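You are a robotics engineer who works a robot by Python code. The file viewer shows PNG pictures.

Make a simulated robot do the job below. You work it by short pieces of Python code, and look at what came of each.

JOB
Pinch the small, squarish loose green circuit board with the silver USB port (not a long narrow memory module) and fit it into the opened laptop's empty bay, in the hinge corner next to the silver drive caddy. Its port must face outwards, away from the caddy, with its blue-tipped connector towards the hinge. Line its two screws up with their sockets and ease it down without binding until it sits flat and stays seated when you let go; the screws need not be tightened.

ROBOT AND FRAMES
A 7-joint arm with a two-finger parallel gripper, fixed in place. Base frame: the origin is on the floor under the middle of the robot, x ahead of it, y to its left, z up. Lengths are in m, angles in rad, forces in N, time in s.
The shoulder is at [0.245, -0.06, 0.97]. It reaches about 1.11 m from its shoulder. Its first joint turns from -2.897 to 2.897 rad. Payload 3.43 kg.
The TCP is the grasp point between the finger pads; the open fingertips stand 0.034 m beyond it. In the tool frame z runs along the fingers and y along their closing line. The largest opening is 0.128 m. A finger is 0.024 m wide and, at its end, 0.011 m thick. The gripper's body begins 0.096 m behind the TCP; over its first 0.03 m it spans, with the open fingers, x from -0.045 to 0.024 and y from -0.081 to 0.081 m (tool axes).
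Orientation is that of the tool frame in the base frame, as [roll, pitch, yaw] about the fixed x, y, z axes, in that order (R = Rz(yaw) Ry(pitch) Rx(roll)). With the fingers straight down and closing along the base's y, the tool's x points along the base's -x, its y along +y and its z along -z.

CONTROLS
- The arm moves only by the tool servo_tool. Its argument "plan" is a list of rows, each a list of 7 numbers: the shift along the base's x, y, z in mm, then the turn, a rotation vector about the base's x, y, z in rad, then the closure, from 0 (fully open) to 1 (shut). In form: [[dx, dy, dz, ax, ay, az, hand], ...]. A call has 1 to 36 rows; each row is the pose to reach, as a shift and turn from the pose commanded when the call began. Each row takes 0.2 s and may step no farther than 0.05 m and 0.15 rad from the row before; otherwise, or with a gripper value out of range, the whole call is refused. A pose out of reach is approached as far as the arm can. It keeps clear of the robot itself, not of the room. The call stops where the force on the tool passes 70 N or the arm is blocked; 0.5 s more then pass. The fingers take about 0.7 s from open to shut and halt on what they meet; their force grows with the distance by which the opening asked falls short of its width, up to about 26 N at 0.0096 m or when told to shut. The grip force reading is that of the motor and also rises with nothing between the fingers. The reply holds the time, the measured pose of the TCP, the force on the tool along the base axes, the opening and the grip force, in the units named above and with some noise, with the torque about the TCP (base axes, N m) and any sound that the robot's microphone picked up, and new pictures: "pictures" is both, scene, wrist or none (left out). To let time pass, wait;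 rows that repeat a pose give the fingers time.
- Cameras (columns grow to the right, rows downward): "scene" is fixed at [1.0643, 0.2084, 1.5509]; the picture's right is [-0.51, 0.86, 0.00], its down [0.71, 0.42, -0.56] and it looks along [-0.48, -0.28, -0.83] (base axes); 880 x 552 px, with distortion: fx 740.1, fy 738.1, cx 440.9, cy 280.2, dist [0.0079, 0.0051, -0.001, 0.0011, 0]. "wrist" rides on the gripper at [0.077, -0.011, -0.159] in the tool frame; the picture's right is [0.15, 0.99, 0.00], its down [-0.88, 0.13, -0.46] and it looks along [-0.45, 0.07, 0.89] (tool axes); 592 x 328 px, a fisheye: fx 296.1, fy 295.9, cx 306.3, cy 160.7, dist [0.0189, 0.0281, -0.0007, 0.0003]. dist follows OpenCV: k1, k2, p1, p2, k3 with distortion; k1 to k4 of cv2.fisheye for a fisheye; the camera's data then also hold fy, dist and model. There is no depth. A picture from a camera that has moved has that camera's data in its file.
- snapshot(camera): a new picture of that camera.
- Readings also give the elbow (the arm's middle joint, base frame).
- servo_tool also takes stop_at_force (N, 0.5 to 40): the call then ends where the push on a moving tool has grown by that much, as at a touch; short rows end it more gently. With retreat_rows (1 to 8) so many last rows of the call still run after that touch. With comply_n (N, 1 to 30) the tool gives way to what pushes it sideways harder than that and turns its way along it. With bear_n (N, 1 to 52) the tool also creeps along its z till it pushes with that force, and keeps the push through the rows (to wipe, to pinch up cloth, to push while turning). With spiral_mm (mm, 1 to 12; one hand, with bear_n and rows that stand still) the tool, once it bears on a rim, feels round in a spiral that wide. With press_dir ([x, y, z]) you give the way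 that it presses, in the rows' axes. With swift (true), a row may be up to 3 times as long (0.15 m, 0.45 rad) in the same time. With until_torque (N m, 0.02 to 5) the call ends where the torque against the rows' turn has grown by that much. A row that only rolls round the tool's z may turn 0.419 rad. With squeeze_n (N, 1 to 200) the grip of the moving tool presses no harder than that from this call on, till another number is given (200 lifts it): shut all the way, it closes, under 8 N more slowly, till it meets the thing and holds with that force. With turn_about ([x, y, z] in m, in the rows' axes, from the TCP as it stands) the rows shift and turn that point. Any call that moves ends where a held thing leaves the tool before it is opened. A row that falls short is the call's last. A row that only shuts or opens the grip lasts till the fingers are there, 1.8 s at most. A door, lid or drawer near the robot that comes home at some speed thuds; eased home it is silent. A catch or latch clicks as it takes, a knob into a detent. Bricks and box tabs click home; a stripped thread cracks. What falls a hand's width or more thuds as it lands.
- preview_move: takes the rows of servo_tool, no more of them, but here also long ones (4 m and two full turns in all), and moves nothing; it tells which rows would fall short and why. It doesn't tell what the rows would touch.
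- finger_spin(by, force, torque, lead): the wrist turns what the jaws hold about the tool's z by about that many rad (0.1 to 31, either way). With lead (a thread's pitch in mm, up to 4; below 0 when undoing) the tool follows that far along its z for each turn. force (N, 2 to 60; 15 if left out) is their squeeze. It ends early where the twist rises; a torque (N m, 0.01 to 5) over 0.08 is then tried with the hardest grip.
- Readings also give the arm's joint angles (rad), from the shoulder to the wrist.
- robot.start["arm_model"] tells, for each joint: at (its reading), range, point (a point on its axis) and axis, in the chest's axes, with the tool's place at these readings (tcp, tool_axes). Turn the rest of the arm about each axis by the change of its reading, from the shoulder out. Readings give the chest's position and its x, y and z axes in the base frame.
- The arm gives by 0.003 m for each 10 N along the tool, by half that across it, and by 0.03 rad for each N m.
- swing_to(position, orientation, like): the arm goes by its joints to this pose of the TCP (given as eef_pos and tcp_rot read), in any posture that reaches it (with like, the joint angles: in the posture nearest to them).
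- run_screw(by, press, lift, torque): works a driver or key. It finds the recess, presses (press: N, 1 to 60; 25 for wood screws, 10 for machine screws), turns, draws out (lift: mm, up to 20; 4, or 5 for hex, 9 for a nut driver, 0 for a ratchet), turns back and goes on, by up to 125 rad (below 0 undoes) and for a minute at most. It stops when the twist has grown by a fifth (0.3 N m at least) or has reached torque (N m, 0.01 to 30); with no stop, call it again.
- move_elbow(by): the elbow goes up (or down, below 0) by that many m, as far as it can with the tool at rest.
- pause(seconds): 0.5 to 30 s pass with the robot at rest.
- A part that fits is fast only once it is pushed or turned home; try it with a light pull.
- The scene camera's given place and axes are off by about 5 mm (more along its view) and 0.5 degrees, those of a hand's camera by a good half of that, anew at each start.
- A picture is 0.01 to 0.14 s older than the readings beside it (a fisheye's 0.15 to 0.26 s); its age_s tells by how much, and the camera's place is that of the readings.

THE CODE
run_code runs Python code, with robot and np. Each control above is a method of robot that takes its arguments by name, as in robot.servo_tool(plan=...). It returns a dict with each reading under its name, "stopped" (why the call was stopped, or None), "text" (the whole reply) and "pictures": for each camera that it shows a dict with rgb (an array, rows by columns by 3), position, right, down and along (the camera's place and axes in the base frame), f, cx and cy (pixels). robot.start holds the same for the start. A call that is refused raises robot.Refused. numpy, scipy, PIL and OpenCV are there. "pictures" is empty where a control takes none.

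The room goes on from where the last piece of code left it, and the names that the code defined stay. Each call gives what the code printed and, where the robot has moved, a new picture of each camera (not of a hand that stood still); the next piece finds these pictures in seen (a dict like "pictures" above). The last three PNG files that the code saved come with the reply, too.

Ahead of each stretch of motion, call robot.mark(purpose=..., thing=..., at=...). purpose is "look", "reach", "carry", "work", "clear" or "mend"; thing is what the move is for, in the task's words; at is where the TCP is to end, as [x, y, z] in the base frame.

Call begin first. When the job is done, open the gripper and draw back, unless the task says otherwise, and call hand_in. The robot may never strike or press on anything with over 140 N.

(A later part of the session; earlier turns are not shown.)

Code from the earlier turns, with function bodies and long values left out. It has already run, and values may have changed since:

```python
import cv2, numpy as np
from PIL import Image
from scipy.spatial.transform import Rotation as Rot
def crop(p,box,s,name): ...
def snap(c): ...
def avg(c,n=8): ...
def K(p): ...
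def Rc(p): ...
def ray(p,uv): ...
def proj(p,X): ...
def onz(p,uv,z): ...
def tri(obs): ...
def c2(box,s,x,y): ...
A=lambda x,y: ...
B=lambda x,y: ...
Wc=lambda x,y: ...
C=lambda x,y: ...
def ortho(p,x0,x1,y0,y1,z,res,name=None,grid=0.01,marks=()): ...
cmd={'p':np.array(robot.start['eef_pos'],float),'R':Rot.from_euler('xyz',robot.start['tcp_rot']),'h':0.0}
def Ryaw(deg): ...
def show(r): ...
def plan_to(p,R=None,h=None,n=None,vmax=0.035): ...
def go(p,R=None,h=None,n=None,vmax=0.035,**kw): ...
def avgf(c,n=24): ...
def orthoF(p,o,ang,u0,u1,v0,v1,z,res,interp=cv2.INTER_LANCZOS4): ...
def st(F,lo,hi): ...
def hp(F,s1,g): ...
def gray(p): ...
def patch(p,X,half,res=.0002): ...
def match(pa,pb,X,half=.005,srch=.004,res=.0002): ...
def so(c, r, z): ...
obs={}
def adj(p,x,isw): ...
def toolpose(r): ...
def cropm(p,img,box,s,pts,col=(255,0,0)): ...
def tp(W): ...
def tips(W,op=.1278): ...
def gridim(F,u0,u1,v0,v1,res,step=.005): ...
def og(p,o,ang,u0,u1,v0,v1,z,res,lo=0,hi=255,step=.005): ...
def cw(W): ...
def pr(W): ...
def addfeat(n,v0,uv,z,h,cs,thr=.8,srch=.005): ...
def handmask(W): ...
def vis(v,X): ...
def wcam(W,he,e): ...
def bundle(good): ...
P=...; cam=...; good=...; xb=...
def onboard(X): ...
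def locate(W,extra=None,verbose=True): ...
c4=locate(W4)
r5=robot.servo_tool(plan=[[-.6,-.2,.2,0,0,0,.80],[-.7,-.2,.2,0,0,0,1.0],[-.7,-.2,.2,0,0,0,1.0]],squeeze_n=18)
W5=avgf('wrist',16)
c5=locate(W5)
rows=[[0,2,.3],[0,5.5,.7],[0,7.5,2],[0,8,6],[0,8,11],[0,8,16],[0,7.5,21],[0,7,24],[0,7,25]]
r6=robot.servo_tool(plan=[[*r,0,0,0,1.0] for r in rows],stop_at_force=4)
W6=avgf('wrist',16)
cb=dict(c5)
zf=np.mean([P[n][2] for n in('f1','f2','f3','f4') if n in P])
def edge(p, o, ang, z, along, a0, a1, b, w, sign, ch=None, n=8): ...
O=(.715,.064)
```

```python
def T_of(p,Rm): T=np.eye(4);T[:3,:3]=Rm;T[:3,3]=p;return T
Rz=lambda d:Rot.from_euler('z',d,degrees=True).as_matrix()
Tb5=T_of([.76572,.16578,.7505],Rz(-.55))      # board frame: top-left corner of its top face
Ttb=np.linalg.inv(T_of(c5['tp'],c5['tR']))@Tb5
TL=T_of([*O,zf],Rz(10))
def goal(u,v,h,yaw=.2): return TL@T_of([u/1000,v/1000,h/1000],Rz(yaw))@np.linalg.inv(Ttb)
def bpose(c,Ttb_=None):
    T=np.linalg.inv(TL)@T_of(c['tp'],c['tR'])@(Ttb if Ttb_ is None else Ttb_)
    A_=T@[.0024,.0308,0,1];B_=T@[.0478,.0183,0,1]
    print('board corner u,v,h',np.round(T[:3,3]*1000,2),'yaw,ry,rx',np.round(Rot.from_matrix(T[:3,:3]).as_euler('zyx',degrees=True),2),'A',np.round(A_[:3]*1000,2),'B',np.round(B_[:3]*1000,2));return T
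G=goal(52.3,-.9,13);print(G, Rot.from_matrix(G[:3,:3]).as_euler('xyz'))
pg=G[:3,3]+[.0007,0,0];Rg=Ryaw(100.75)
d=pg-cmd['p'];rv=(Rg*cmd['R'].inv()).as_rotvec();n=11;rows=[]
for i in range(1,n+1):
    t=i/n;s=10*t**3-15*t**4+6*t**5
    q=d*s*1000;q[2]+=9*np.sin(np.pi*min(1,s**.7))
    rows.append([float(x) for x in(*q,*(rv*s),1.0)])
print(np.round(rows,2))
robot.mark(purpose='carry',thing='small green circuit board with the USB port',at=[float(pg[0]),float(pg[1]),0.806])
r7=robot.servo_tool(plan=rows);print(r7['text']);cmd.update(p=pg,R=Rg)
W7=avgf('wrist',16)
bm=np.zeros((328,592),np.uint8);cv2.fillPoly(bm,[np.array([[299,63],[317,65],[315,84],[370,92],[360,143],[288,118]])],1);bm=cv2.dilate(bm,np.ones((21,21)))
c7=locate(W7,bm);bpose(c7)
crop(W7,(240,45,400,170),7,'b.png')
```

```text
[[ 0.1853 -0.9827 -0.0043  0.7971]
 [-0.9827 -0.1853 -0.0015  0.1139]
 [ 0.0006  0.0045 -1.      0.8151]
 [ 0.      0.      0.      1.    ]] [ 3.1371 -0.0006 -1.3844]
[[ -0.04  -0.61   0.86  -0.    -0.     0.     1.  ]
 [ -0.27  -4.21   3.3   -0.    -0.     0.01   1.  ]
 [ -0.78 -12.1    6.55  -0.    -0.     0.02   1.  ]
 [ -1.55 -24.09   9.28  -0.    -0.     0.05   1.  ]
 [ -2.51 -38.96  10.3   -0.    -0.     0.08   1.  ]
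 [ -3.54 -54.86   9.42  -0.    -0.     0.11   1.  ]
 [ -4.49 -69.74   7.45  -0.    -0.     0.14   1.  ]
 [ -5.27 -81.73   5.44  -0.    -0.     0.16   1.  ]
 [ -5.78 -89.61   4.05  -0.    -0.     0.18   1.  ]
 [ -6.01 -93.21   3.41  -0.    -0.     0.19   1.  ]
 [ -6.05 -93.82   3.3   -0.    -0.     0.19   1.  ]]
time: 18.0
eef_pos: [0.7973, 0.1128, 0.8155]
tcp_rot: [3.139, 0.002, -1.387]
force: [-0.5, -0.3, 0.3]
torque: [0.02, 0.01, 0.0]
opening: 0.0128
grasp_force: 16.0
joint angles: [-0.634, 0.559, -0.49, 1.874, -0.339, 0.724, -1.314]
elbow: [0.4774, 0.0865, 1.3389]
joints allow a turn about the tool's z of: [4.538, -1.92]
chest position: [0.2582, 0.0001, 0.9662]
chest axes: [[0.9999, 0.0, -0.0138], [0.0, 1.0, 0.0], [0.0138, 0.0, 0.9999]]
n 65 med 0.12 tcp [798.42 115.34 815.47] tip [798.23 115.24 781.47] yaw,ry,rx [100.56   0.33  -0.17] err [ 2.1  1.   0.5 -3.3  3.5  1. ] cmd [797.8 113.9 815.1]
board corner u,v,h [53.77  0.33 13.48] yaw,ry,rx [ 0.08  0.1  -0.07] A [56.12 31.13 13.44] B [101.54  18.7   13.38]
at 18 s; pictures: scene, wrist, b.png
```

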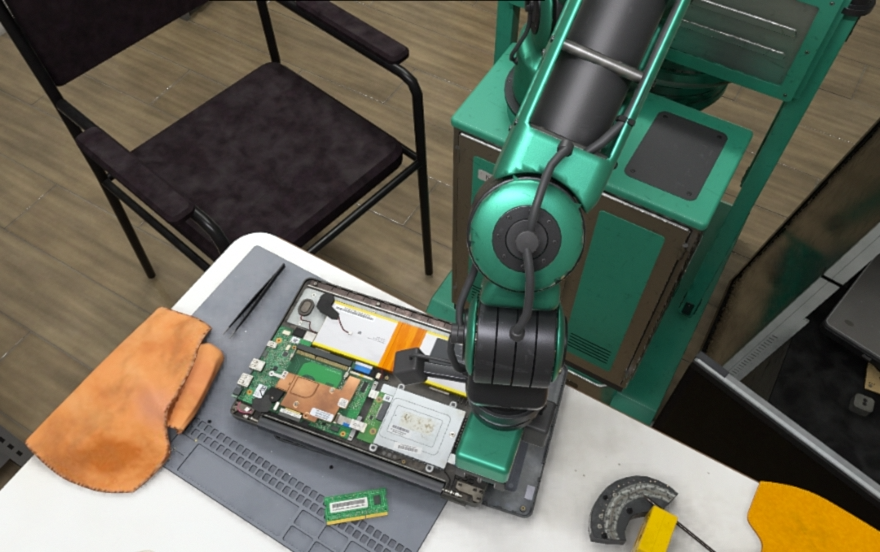

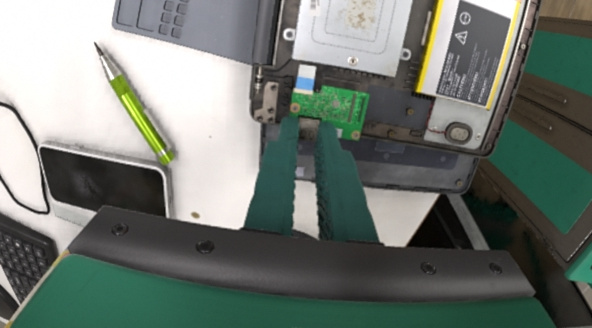

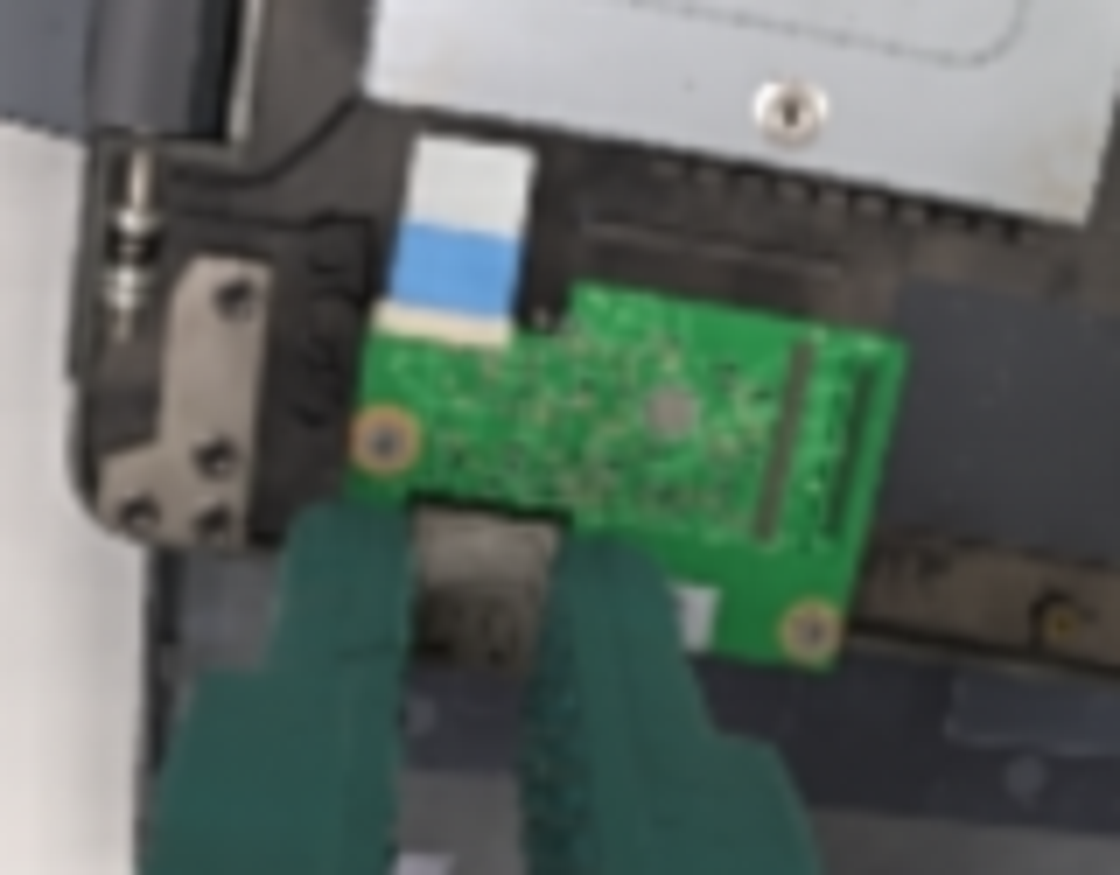

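```python
def dL(du,dv,dz): return Rz(10)@np.array([du,dv,dz],float)
def step(pts,yaw=0,**kw):
    rows=[[float(x) for x in(*dL(*p),0,0,np.radians(yaw)*min(1,(i+1)/max(1,len(pts)-2)),cmd['h'])] for i,p in enumerate(pts)]
    r=robot.servo_tool(plan=rows,**kw);show(r)
    if r['stopped']: print(r['text'].split('\n')[-1])
    cmd['p']=cmd['p']+dL(*pts[-1])/1000;cmd['R']=Rot.from_euler('z',yaw,degrees=True)*cmd['R'];return r
bfe=[(.0024,.0308),(.0478,.0183),(.0215,.011),(.006,.005),(.0435,-.003),(.008,.021)]
def slip(W):
    c=dict(c5);c['rgb']=W['rgb'];c['F']=W['F'];out=[]
    for a,b in bfe:
        X=(Tb5@[a,b,0,1])[:3];m,s=match(cb,c,X,.0028,.003)
        out.append(None if m is None else (np.round((onz(c,m,X[2])-X)[:2]*1000,2).tolist(),round(float(s),2)))
    print('slip',out)
def look():
    W=avgf('wrist',14);c=locate(W,bm);T=bpose(c);slip(W);crop(W,(240,45,400,170),7,'b.png');return W,c
r8=step([(-.6,-.3,-1),(-1.2,-.55,-3),(-1.3,-.6,-4.8),(-1.3,-.6,-5.4),(-1.3,-.6,-5.5)],yaw=.1,stop_at_force=2)
W8,c8=look()
```

```text
{'stopped': None, 'time': 19.2, 'eef_pos': [0.7944, 0.1136, 0.8114], 'tcp_rot': [3.139, 0.002, -1.387], 'force': [-0.2, 0.1, -0.5], 'torque': [0.0, -0.02, -0.02], 'opening': 0.0128, 'grasp_force': 15.3}
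n 68 med 0.12 tcp [796.69 114.38 809.78] tip [796.48 114.28 775.78] yaw,ry,rx [100.6    0.35  -0.16] err [ 2.5  1.  -1.5 -3.9  3.1  2.1] cmd [796.6 113.1 809.6]
board corner u,v,h [51.9  -0.33  7.8 ] yaw,ry,rx [ 0.12  0.12 -0.06] A [54.24 30.47  7.76] B [99.67 18.07  7.68]
slip [None, None, ([0.01, 0.02], 0.99), ([0.02, 0.29], 0.93), ([0.18, -0.06], 0.99), ([-0.03, 0.01], 1.0)]
at 19 s; pictures: scene, wrist, b.png
```

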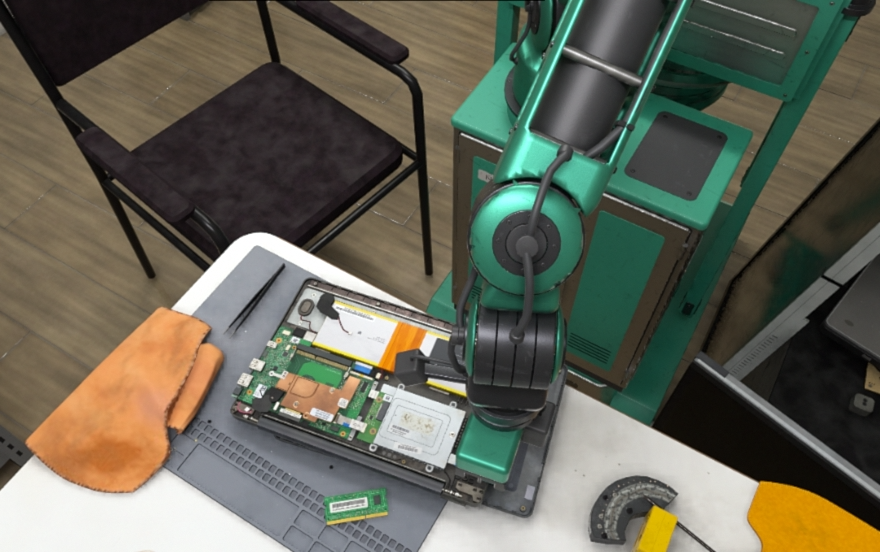

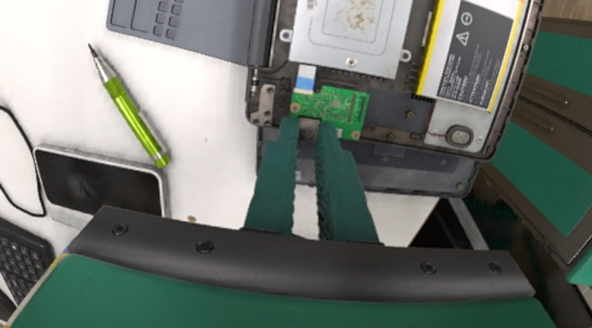

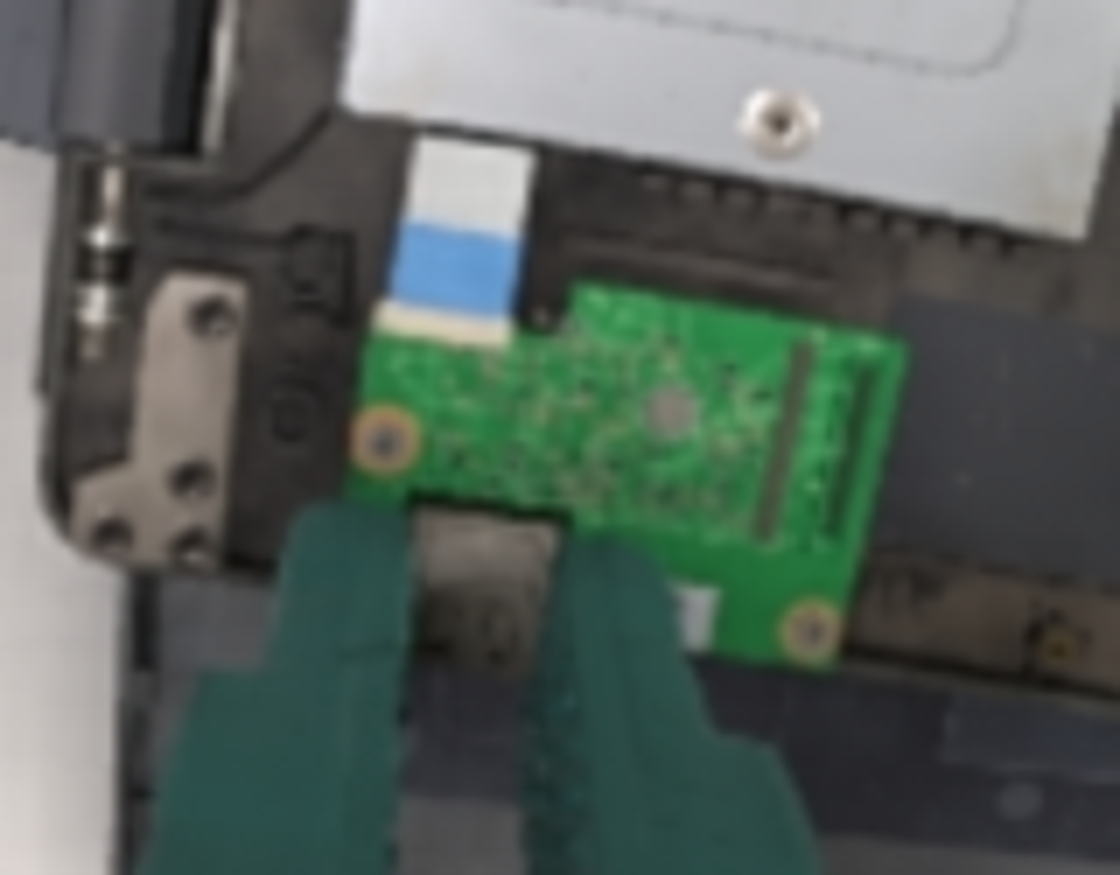

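```python
robot.mark(purpose='carry',thing='small green circuit board into the laptop bay',at=[0.797,0.1128,0.804])
p_before=cmd['p'].copy()
pts=[(.15,-.3,-.3),(.3,-.5,-.7)]+[(.3,-.5,-.7-.4*i) for i in range(1,15)]
r9=step(pts,stop_at_force=2)
W9,c9=look()
```

```text
{'stopped': "stopped in row 9: the force on the tool changed by as much as was asked; the commanded pose now lies on the row's line, as far along as the tool got", 'time': 21.6, 'eef_pos': [0.7954, 0.112, 0.8071], 'tcp_rot': [3.139, 0.002, -1.387], 'force': [-2.5, 2.3, 0.4], 'torque': [0.0, 0.06, -0.03], 'opening': 0.0128, 'grasp_force': 15.8}
stopped in row 9: the force on the tool changed by as much as was asked; the commanded pose now lies on the row's line, as far along as the tool got
n 68 med 0.12 tcp [796.55 113.96 806.47] tip [796.33 113.79 772.47] yaw,ry,rx [100.57   0.37  -0.29] err [ 0.6  0.3  0.7 -5.5  4.6  2.8] cmd [797.  112.6 803.3]
board corner u,v,h [51.65 -0.77  4.59] yaw,ry,rx [ 0.09  0.16 -0.18] A [54.   30.03  4.48] B [99.42 17.6   4.4 ]
slip [None, None, ([0.05, -0.0], 0.99), ([0.02, 0.25], 0.94), ([0.14, -0.05], 0.99), ([-0.04, 0.01], 1.0)]
at 22 s; pictures: scene, wrist, b.png
```

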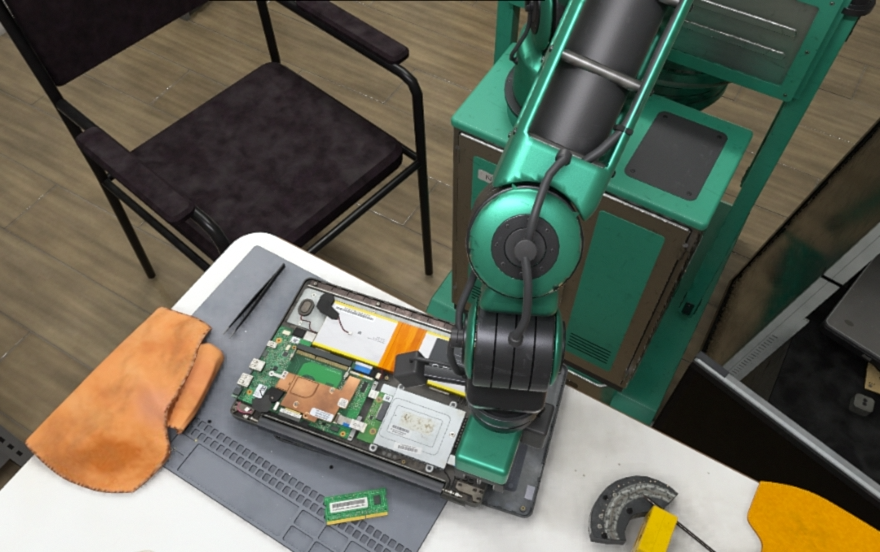

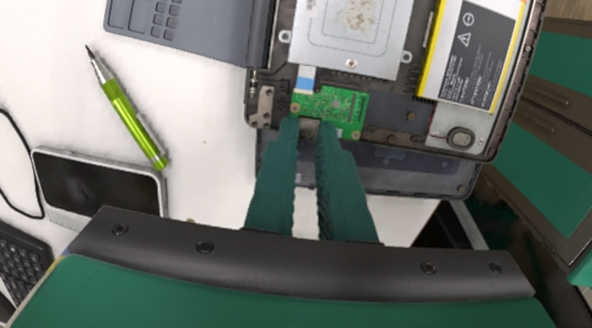

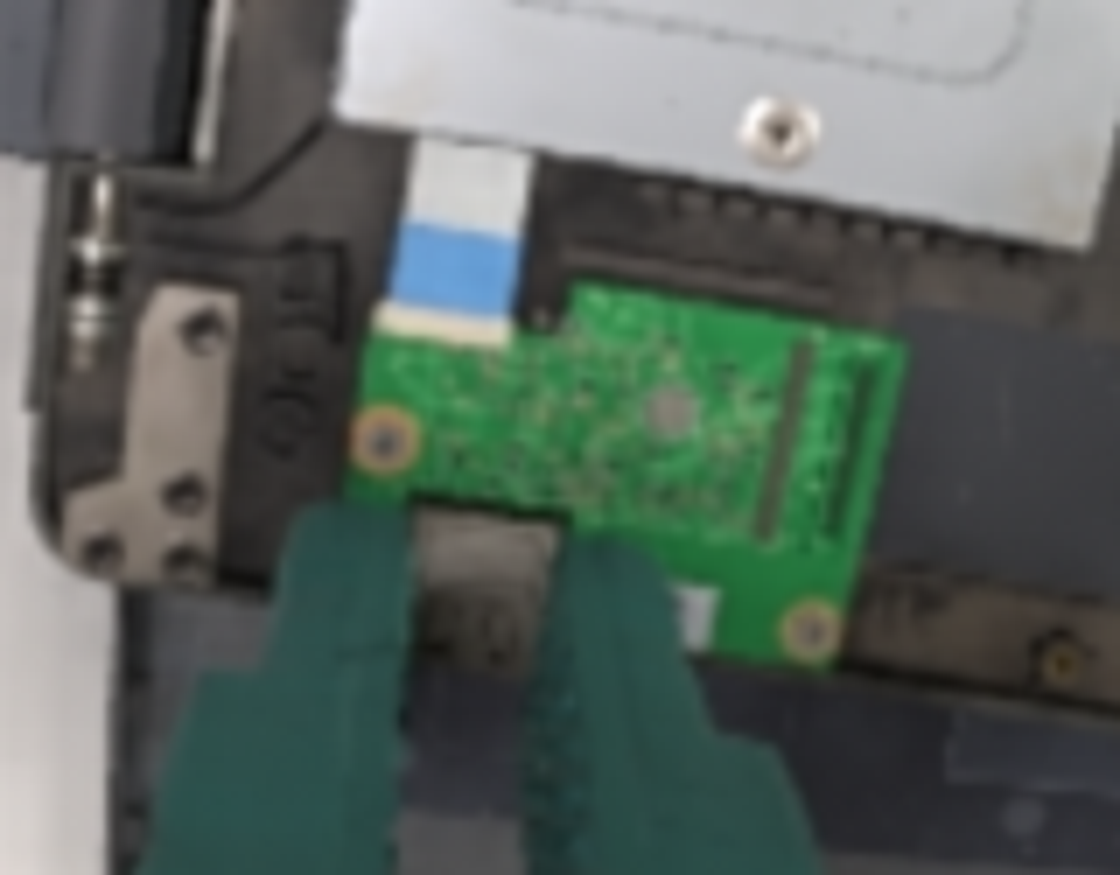

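```python
cmd['p']=p_before+dL(.3,-.5,-3.3)/1000
def feel(s=.6):
    r=robot.pause(seconds=s);print('F(u,v,z)',np.round(Rz(10).T@r['force'],2),'T(u,v,z)',np.round(Rz(10).T@r['torque'],3),r['eef_pos'],r['opening']);return r
r=feel(1.0);print(r['text'])
W10,c10=look()
```

```text
F(u,v,z) [-1.29  1.34  0.  ] T(u,v,z) [ 0.001  0.061 -0.07 ] [0.7956, 0.1119, 0.8071] 0.0128
time: 22.6
eef_pos: [0.7956, 0.1119, 0.8071]
tcp_rot: [3.139, 0.004, -1.389]
force: [-1.5, 1.1, 0.0]
mean force: [-1.86, 1.76, 0.1]
torque: [-0.01, 0.06, -0.07]
opening: 0.0128
grasp_force: 16.1
joint angles: [-0.632, 0.569, -0.489, 1.885, -0.337, 0.705, -1.316]
elbow: [0.4807, 0.0859, 1.333]
chest position: [0.2581, 0.0002, 0.9663]
chest axes: [[0.9999, 0.0, -0.0137], [0.0, 1.0, -0.0001], [0.0137, 0.0001, 0.9999]]
n 67 med 0.13 tcp [796.6  113.88 806.48] tip [796.38 113.72 772.48] yaw,ry,rx [100.54   0.37  -0.27] err [ 0.6  0.2  0.7 -5.4  4.7  2.7] cmd [797.  112.6 806.3]
board corner u,v,h [51.66 -0.83  4.58] yaw,ry,rx [ 0.05  0.16 -0.16] A [54.03 29.97  4.49] B [99.45 17.51  4.4 ]
slip [None, None, ([0.03, -0.01], 0.99), ([0.0, 0.27], 0.94), ([0.17, -0.04], 0.99), ([-0.05, 0.01], 1.0)]
at 23 s; pictures: scene, wrist, b.png
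```

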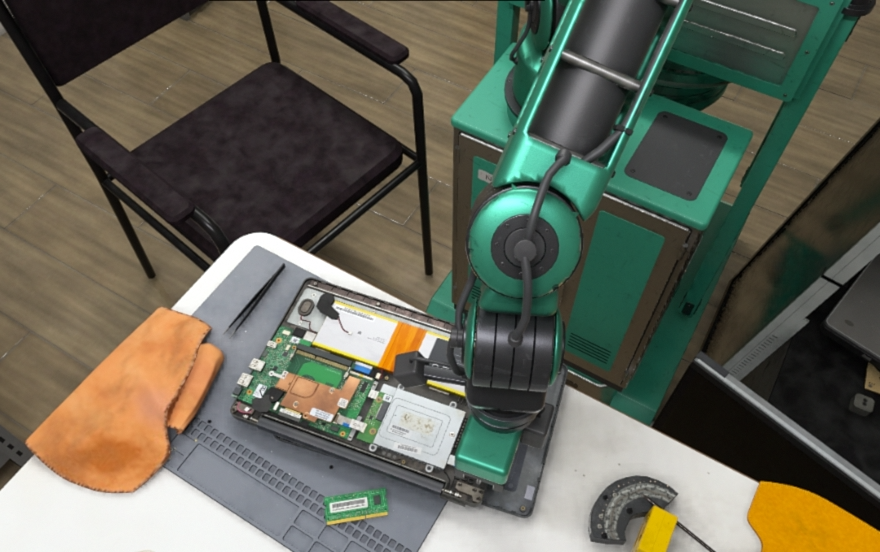

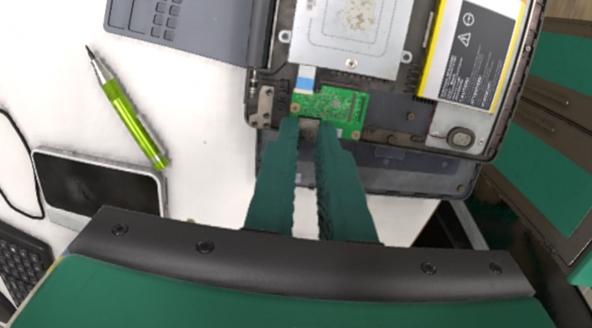

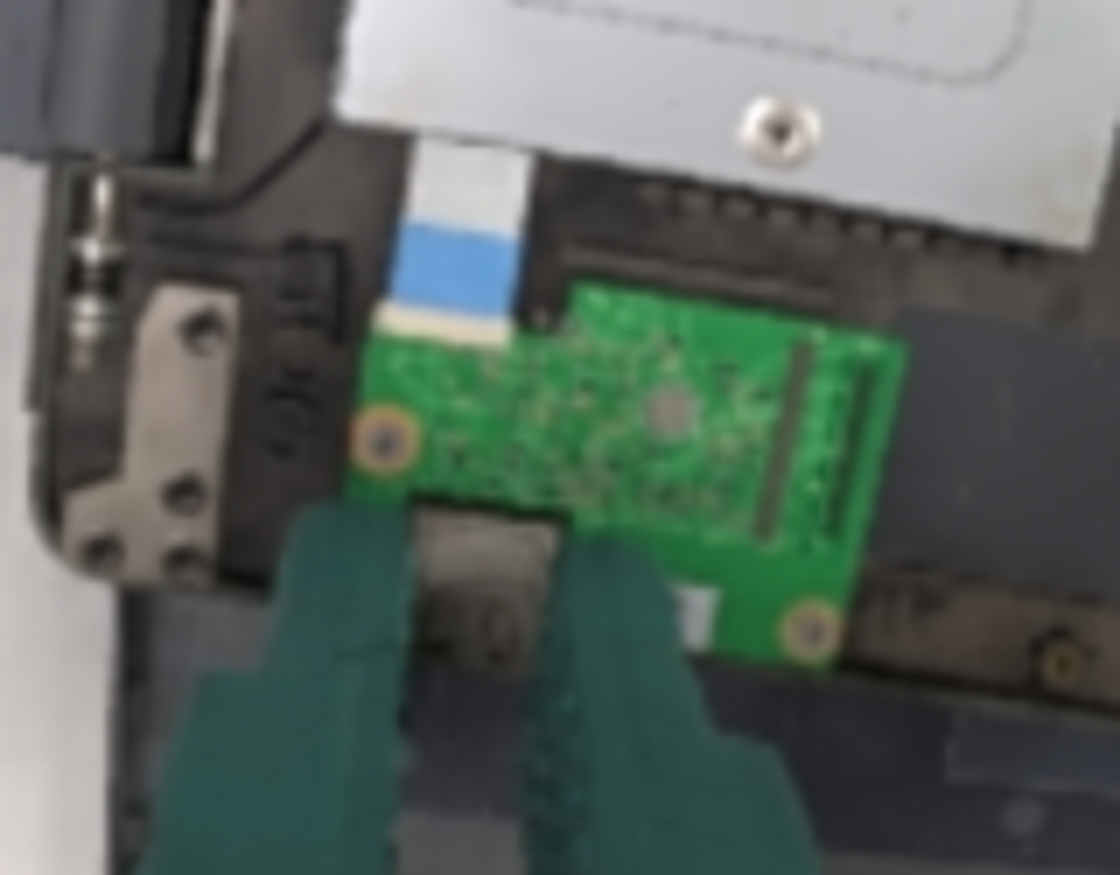

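```python
import re
def step(pts,yaw=0,**kw):
    rows=[[float(x) for x in(*dL(*p),0,0,np.radians(yaw)*min(1,(i+1)/2),cmd['h'])] for i,p in enumerate(pts)]
    r=robot.servo_tool(plan=rows,**kw);end=np.array(pts[-1],float)
    if r['stopped']:
        print(r['stopped']);m=re.search(r'row (\d+)',r['stopped'])
        if m:
            k=int(m.group(1));end=(np.array(pts[k-1])+np.array(pts[k-2] if k>1 else (0,0,0)))/2
    cmd['p']=cmd['p']+dL(*end)/1000;cmd['R']=Rot.from_euler('z',yaw,degrees=True)*cmd['R'];rep(r);return r
def rep(r):
    print('t',r['time'],'F(u,v,z)',np.round(Rz(10).T@r.get('mean force',r['force']),2),'mean' if 'mean force' in r else '','T',np.round(Rz(10).T@r['torque'],3),r['opening'],[l for l in r['text'].split('\n') if 'sound' in l or 'click' in l or 'hear' in l])
pts=[(-.3,.4,0)]+[(-.3,.4,-.25*i) for i in range(1,13)]
r11=step(pts,stop_at_force=4)
W11,c11=look()
```

```text
stopped in row 5: the force on the tool changed by as much as was asked; the commanded pose now lies on the row's line, as far along as the tool got
t 24.1 F(u,v,z) [0.25 0.26 4.  ]  T [-0.016  0.023 -0.02 ] 0.0128 []
n 68 med 0.13 tcp [795.99 113.87 806.21] tip [795.83 113.69 772.21] yaw,ry,rx [100.54   0.27  -0.29] err [ 1.7 -0.5 -0.3 -4.6  2.9  3. ] cmd [796.6 113.  805.4]
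board corner u,v,h [51.12 -0.76  4.28] yaw,ry,rx [ 0.05  0.06 -0.2 ] A [53.49 30.04  4.17] B [98.91 17.58  4.16]
slip [None, None, ([0.02, 0.01], 0.99), ([0.0, 0.25], 0.94), ([0.18, -0.03], 0.99), ([-0.06, -0.0], 0.99)]
at 24 s; pictures: scene, wrist, b.png
```

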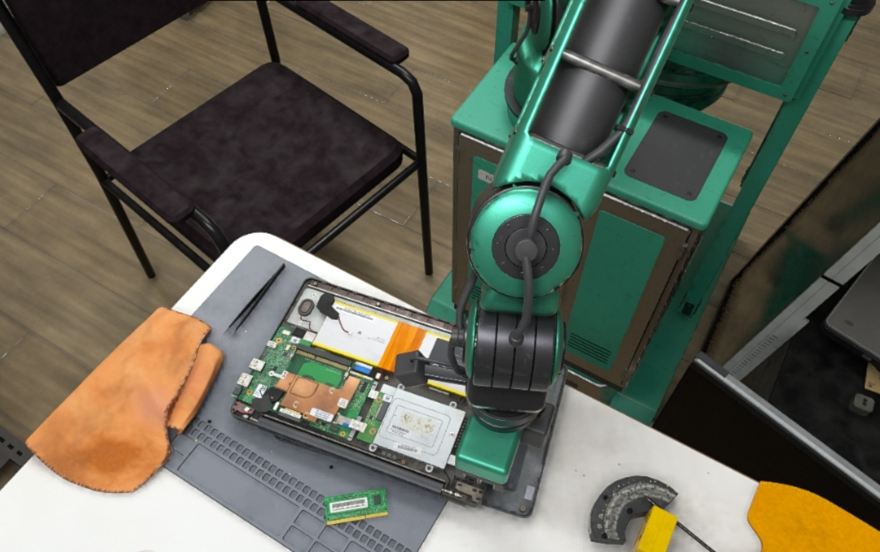

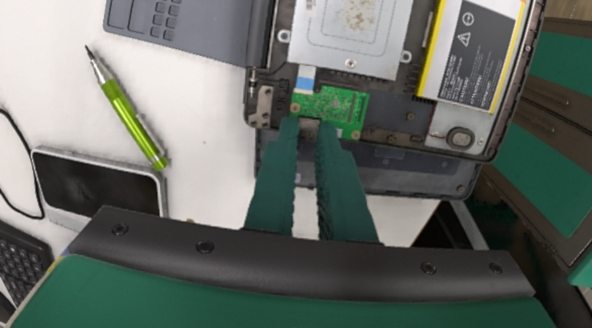

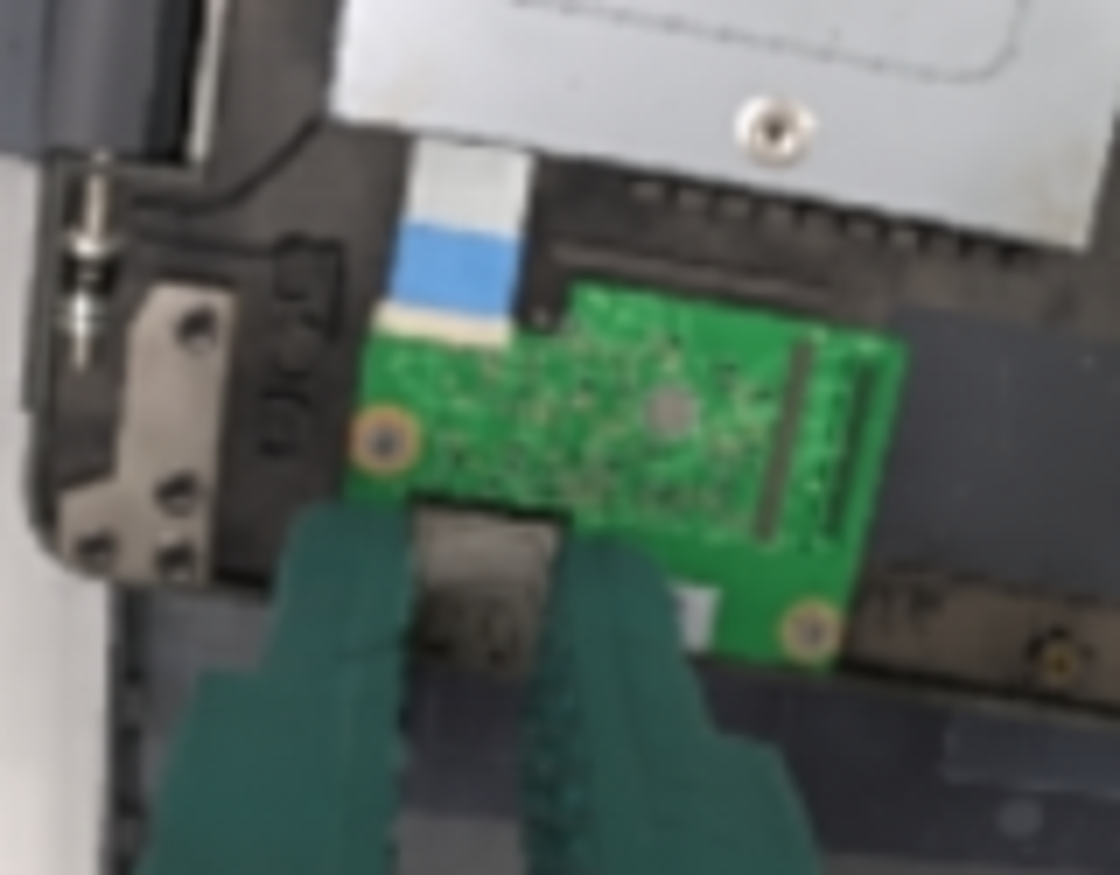

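```python
robot.mark(purpose='work',thing='circuit board: check its screws sit in the sockets',at=[0.7955,0.113,0.806])
pts=[(0,0,.7)]+[(-.2*i,0,.8) for i in range(1,9)]
r12=step(pts[:1]+[(-.4,0,.8),(-.8,0,.8),(-.8,0,.8),(-.8,0,.8),(-.8,0,.8)])
W12,c12=look()
```

```text
t 25.4 F(u,v,z) [ 0.21 -0.33  0.82] mean T [-0.043 -0.013 -0.02 ] 0.0128 ['heard: pop']
n 67 med 0.13 tcp [795.79 113.94 806.32] tip [795.64 113.83 772.32] yaw,ry,rx [100.98   0.25  -0.18] err [ 1.4  1.1 -1.1 -2.   0.5  1.2] cmd [795.8 112.8 806.2]
board corner u,v,h [51.24 -0.88  4.29] yaw,ry,rx [ 0.5   0.03 -0.09] A [53.37 29.94  4.24] B [98.88 17.84  4.24]
slip [None, None, ([0.03, -0.03], 0.98), ([0.01, 0.22], 0.94), ([0.18, -0.02], 1.0), ([-0.02, 0.01], 1.0)]
at 25 s; pictures: scene, wrist, b.png
```

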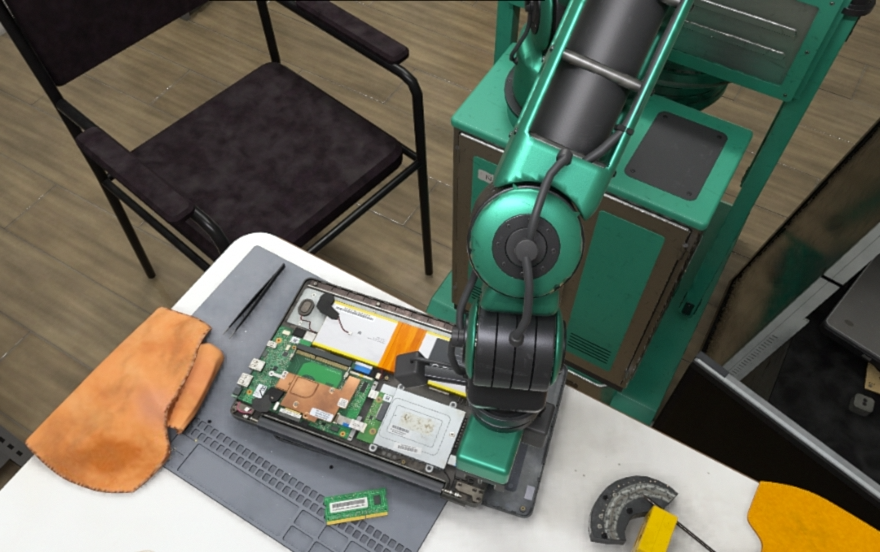

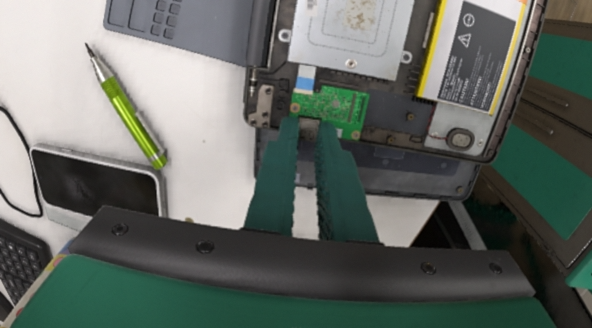

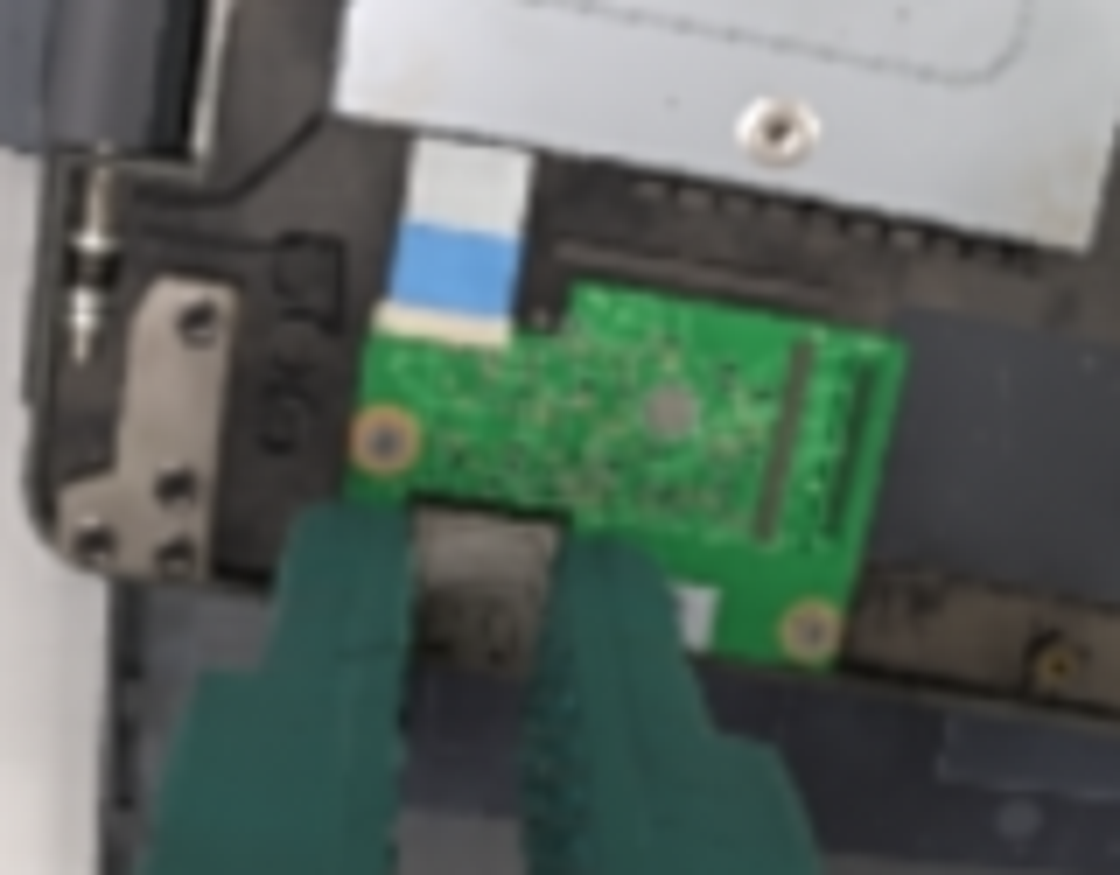

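```python
for r in(r8,r9,r11,r12): print(r['text'],'\n')
S12=avgf('scene',10);cS=adj(S12,xb[:6],0)
for n in good:
    if 'S' in obs[n] and P[n][1]<-.03:
        m,s=match(cam['S'],cS,P[n],.005,.003)
        if s>.9: print(np.round(P[n]*1000),np.round((onz(cS,m,P[n][2])-P[n])[:2]*1000,2),end=' | ')
```

```text
time: 19.2
eef_pos: [0.7944, 0.1136, 0.8114]
tcp_rot: [3.139, 0.002, -1.387]
force: [-0.2, 0.1, -0.5]
torque: [0.0, -0.02, -0.02]
opening: 0.0128
grasp_force: 15.3
joint angles: [-0.635, 0.562, -0.49, 1.883, -0.337, 0.71, -1.316]
elbow: [0.4764, 0.0874, 1.3371]
joints allow a turn about the tool's z of: [4.538, -1.92]
chest position: [0.2581, 0.0001, 0.9662]
chest axes: [[0.9999, 0.0, -0.0138], [0.0, 1.0, 0.0], [0.0138, 0.0, 0.9999]] 

time: 21.6
eef_pos: [0.7954, 0.112, 0.8071]
tcp_rot: [3.139, 0.002, -1.387]
force: [-2.5, 2.3, 0.4]
torque: [0.0, 0.06, -0.03]
opening: 0.0128
grasp_force: 15.8
joint angles: [-0.632, 0.569, -0.489, 1.885, -0.337, 0.705, -1.316]
elbow: [0.4807, 0.0859, 1.333]
joints allow a turn about the tool's z of: [4.538, -1.92]
chest position: [0.2581, 0.0001, 0.9663]
chest axes: [[0.9999, 0.0, -0.0137], [0.0, 1.0, -0.0001], [0.0137, 0.0001, 0.9999]]
heard: snap
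stopped in row 9: the force on the tool changed by as much as was asked; the commanded pose now lies on the row's line, as far along as the tool got 

time: 24.1
eef_pos: [0.7951, 0.112, 0.8067]
tcp_rot: [3.139, 0.002, -1.389]
force: [0.2, 0.3, 4.0]
torque: [-0.02, 0.02, -0.02]
opening: 0.0128
grasp_force: 15.5
joint angles: [-0.634, 0.569, -0.489, 1.887, -0.335, 0.703, -1.316]
elbow: [0.4787, 0.0888, 1.3352]
joints allow a turn about the tool's z of: [4.538, -1.745]
chest position: [0.2581, 0.0001, 0.9663]
chest axes: [[0.9999, 0.0, -0.0137], [0.0, 1.0, 0.0], [0.0137, 0.0, 0.9999]]
stopped in row 5: the force on the tool changed by as much as was asked; the commanded pose now lies on the row's line, as far along as the tool got 

time: 25.4
eef_pos: [0.7949, 0.1122, 0.8067]
tcp_rot: [3.136, 0.003, -1.382]
force: [-0.8, -0.9, 0.9]
mean force: [0.26, -0.29, 0.82]
torque: [-0.04, -0.02, -0.02]
opening: 0.0128
grasp_force: 16.2
joint angles: [-0.634, 0.567, -0.489, 1.887, -0.337, 0.703, -1.325]
elbow: [0.4787, 0.0888, 1.3352]
joints allow a turn about the tool's z of: [4.538, -1.745]
chest position: [0.2581, 0.0001, 0.9662]
chest axes: [[0.9999, 0.0, -0.0138], [0.0, 1.0, 0.0], [0.0138, 0.0, 0.9999]]
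heard: pop 

[763. -55. 771.] [ 0.22 -0.08] | [782. -46. 771.] [ 0.22 -0.1 ] | [774. -52. 770.] [0.17 0.01] | [782. -84. 773.] [ 0.1  -0.06] | [772. -42. 770.] [ 0.19 -0.05] | [797. -48. 772.] [ 0.18 -0.14] | [820. -66. 773.] [ 0.04 -0.04] | [818. -47. 770.] [ 0.16 -0.09] | [770. -67. 771.] [0.18 0.01] | [783. -72. 772.] [ 0.08 -0.08] | [ 748. -169.  770.] [ 0.03 -0.03] | [810. -68. 773.] [ 0.14 -0.15] | [779. -61. 771.] [ 0.1  -0.11] | [791. -37. 772.] [0.11 0.01] | [782. -98. 770.] [0.11 0.01] | [697. -74. 774.] [0.08 0.02] |
at 25 s; pictures: none, as the robot has not moved
```

```python
robot.mark(purpose='mend',thing='circuit board: lift clear to seat it again',at=[0.7958,0.1128,0.8172])
r13=step([(0,0,1),(0,0,4),(0,0,8),(0,0,10.5),(0,0,11),(0,0,11)],yaw=-.25,stop_at_force=5)
W13,c13=look()
```

```text
t 26.8 F(u,v,z) [-0.24  0.35  0.7 ]  T [ 0.01  -0.002  0.02 ] 0.0128 []
n 66 med 0.12 tcp [794.78 113.88 816.73] tip [794.53 113.77 782.73] yaw,ry,rx [100.56   0.41  -0.19] err [ 1.9 -0.6 -1.1 -4.9  2.4  0.4] cmd [795.8 112.8 817.2]
board corner u,v,h [49.87 -0.47 14.8 ] yaw,ry,rx [ 0.08  0.18 -0.08] A [52.23 30.33 14.75] B [97.64 17.9  14.62]
slip [None, None, ([0.09, -0.04], 0.98), ([0.03, 0.23], 0.94), ([0.24, -0.05], 0.99), ([-0.01, -0.0], 0.99)]
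at 27 s; pictures: scene, wrist, b.png
```

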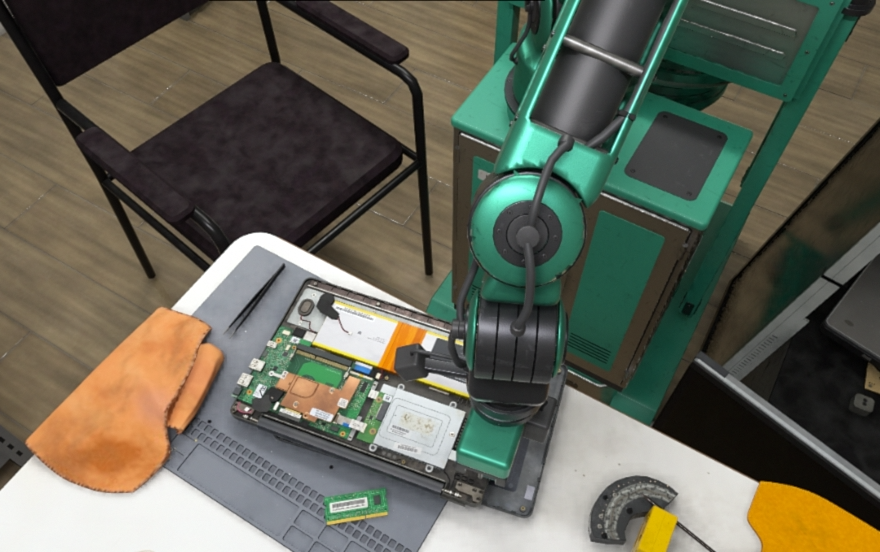

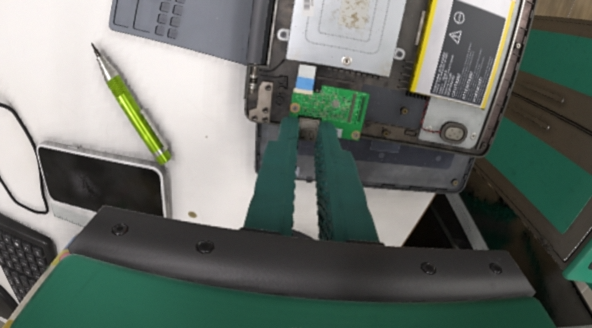

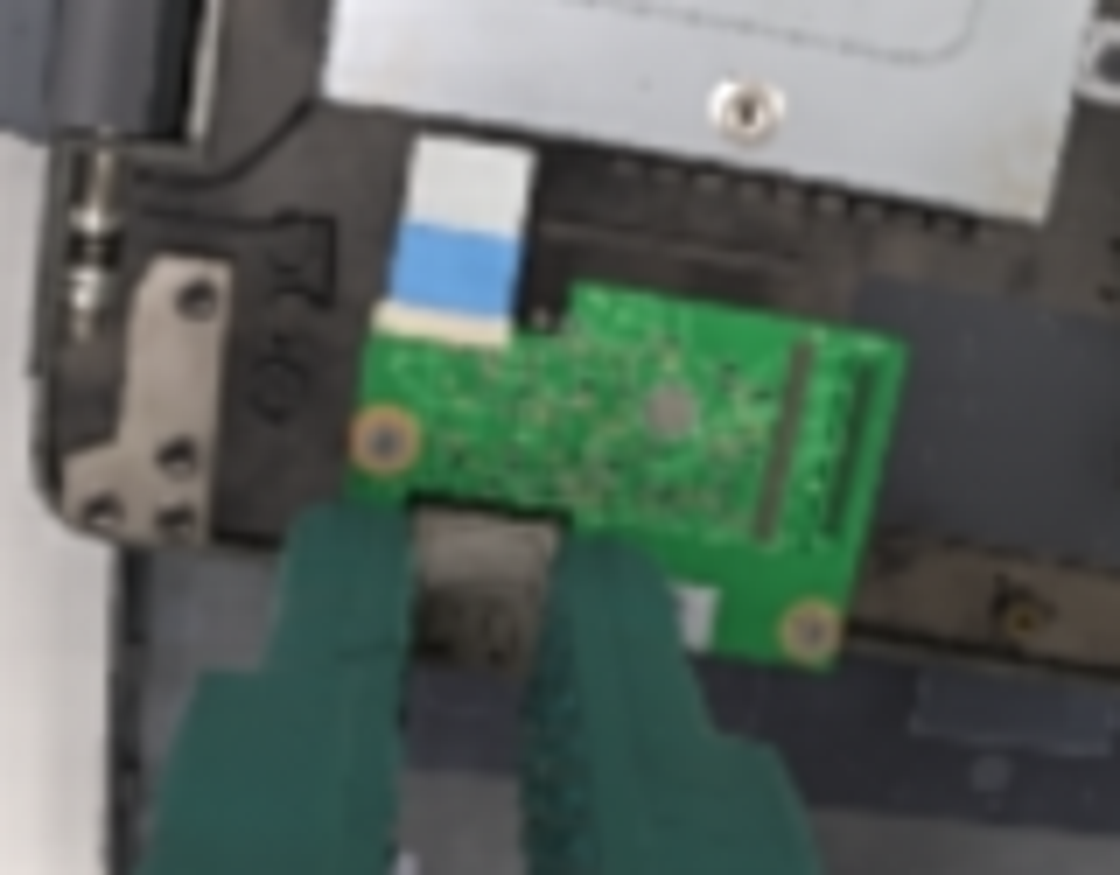

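```python
robot.mark(purpose='mend',thing='circuit board: line it up and seat it again',at=[0.7962,0.1138,0.806])
r14=step([(.5,-.1,-1),(1.1,-.2,-3.5),(1.2,-.2,-6),(1.2,-.2,-7.2),(1.2,-.2,-7.4)],stop_at_force=3)
W14,c14=look()
```

```text
t 28.1 F(u,v,z) [-0.39  0.07  0.  ]  T [ 0.033  0.014 -0.01 ] 0.0128 []
n 67 med 0.12 tcp [796.44 113.7  810.37] tip [796.22 113.65 776.37] yaw,ry,rx [100.53   0.37  -0.08] err [ 3.   0.8 -0.  -2.1  1.  -0. ] cmd [797.  112.8 809.8]
board corner u,v,h [51.5  -0.86  8.33] yaw,ry,rx [0.05 0.12 0.03] A [53.87 29.94  8.34] B [99.28 17.48  8.24]
slip [None, None, ([0.12, -0.07], 0.97), ([0.02, 0.21], 0.94), ([0.2, -0.04], 0.99), ([-0.01, -0.01], 0.99)]
at 28 s; pictures: scene, wrist, b.png
```

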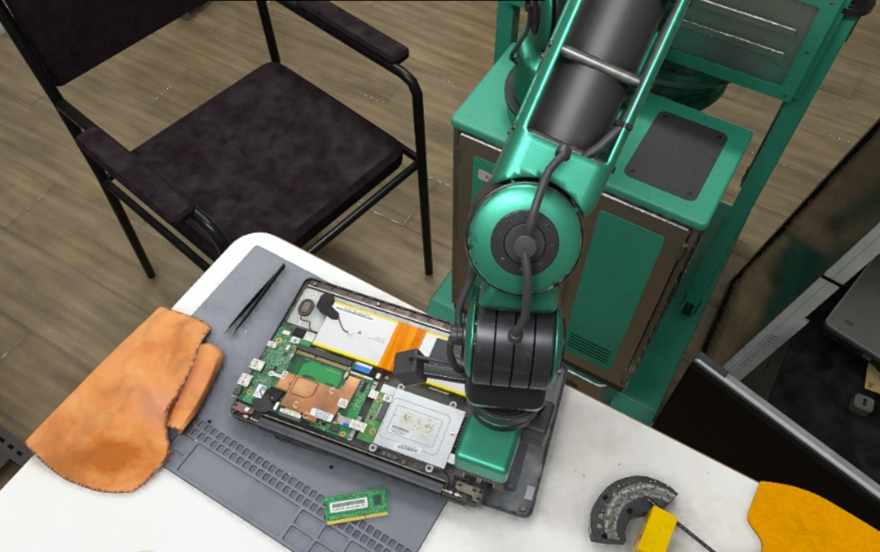

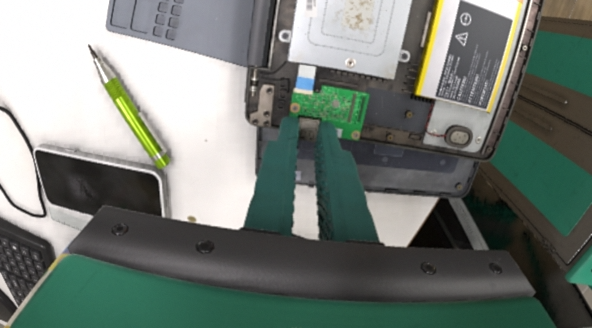

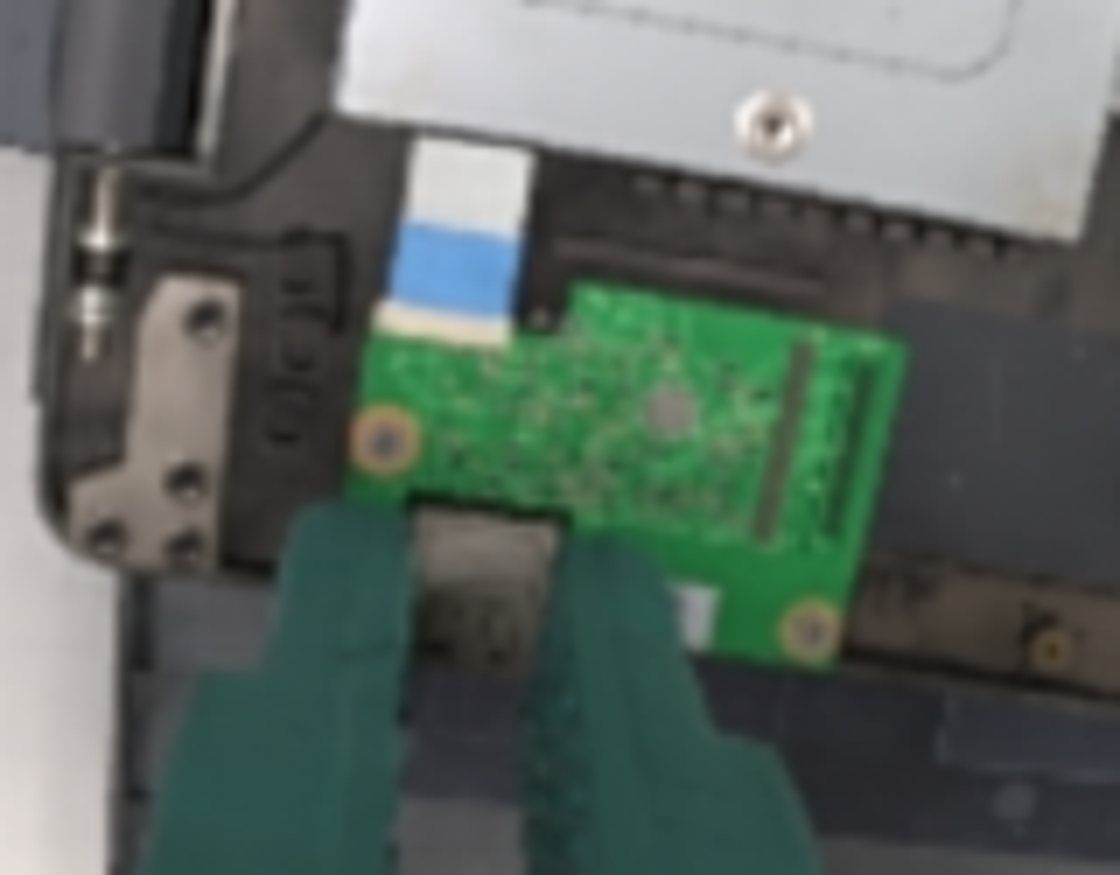

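```python
robot.mark(purpose='work',thing='circuit board: ease it home in the bay',at=[0.7962,0.1138,0.806])
pts=[(-.2,.1,-.5)]+[(-.3,.15,-.5-.4*i) for i in range(1,7)]+[(-.3,.15,-2.9-.25*i) for i in range(1,9)]
r15=step(pts,stop_at_force=4);print(r15['text'])
W15,c15=look()
```

```text
stopped in row 15: the force on the tool changed by as much as was asked; the commanded pose now lies on the row's line, as far along as the tool got
t 31.6 F(u,v,z) [-1.16  0.31  2.8 ]  T [ 0.018 -0.013  0.02 ] 0.0127 []
time: 31.6
eef_pos: [0.7946, 0.1114, 0.8074]
tcp_rot: [3.138, 0.004, -1.387]
force: [-1.2, 0.1, 2.8]
torque: [0.02, -0.01, 0.02]
opening: 0.0127
grasp_force: 15.8
joint angles: [-0.628, 0.567, -0.483, 1.885, -0.337, 0.703, -1.318]
elbow: [0.4793, 0.0864, 1.3354]
joints allow a turn about the tool's z of: [4.538, -1.92]
chest position: [0.258, 0.0001, 0.9663]
chest axes: [[0.9999, 0.0, -0.0137], [0.0, 1.0, 0.0], [0.0137, 0.0, 0.9999]]
stopped in row 15: the force on the tool changed by as much as was asked; the commanded pose now lies on the row's line, as far along as the tool got
n 66 med 0.13 tcp [796.29 113.69 806.24] tip [796.1  113.64 772.25] yaw,ry,rx [100.6    0.33  -0.09] err [ 2.2  0.9 -1.  -5.7  2.2  2. ] cmd [796.7 112.9 805. ]
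board corner u,v,h [51.41 -0.89  4.19] yaw,ry,rx [0.12 0.08 0.01] A [53.75 29.91  4.19] B [99.18 17.5   4.13]
slip [None, None, ([0.15, -0.11], 0.98), ([0.03, 0.14], 0.93), ([0.22, -0.03], 0.99), ([-0.01, -0.05], 0.99)]
at 32 s; pictures: scene, wrist, b.png
```

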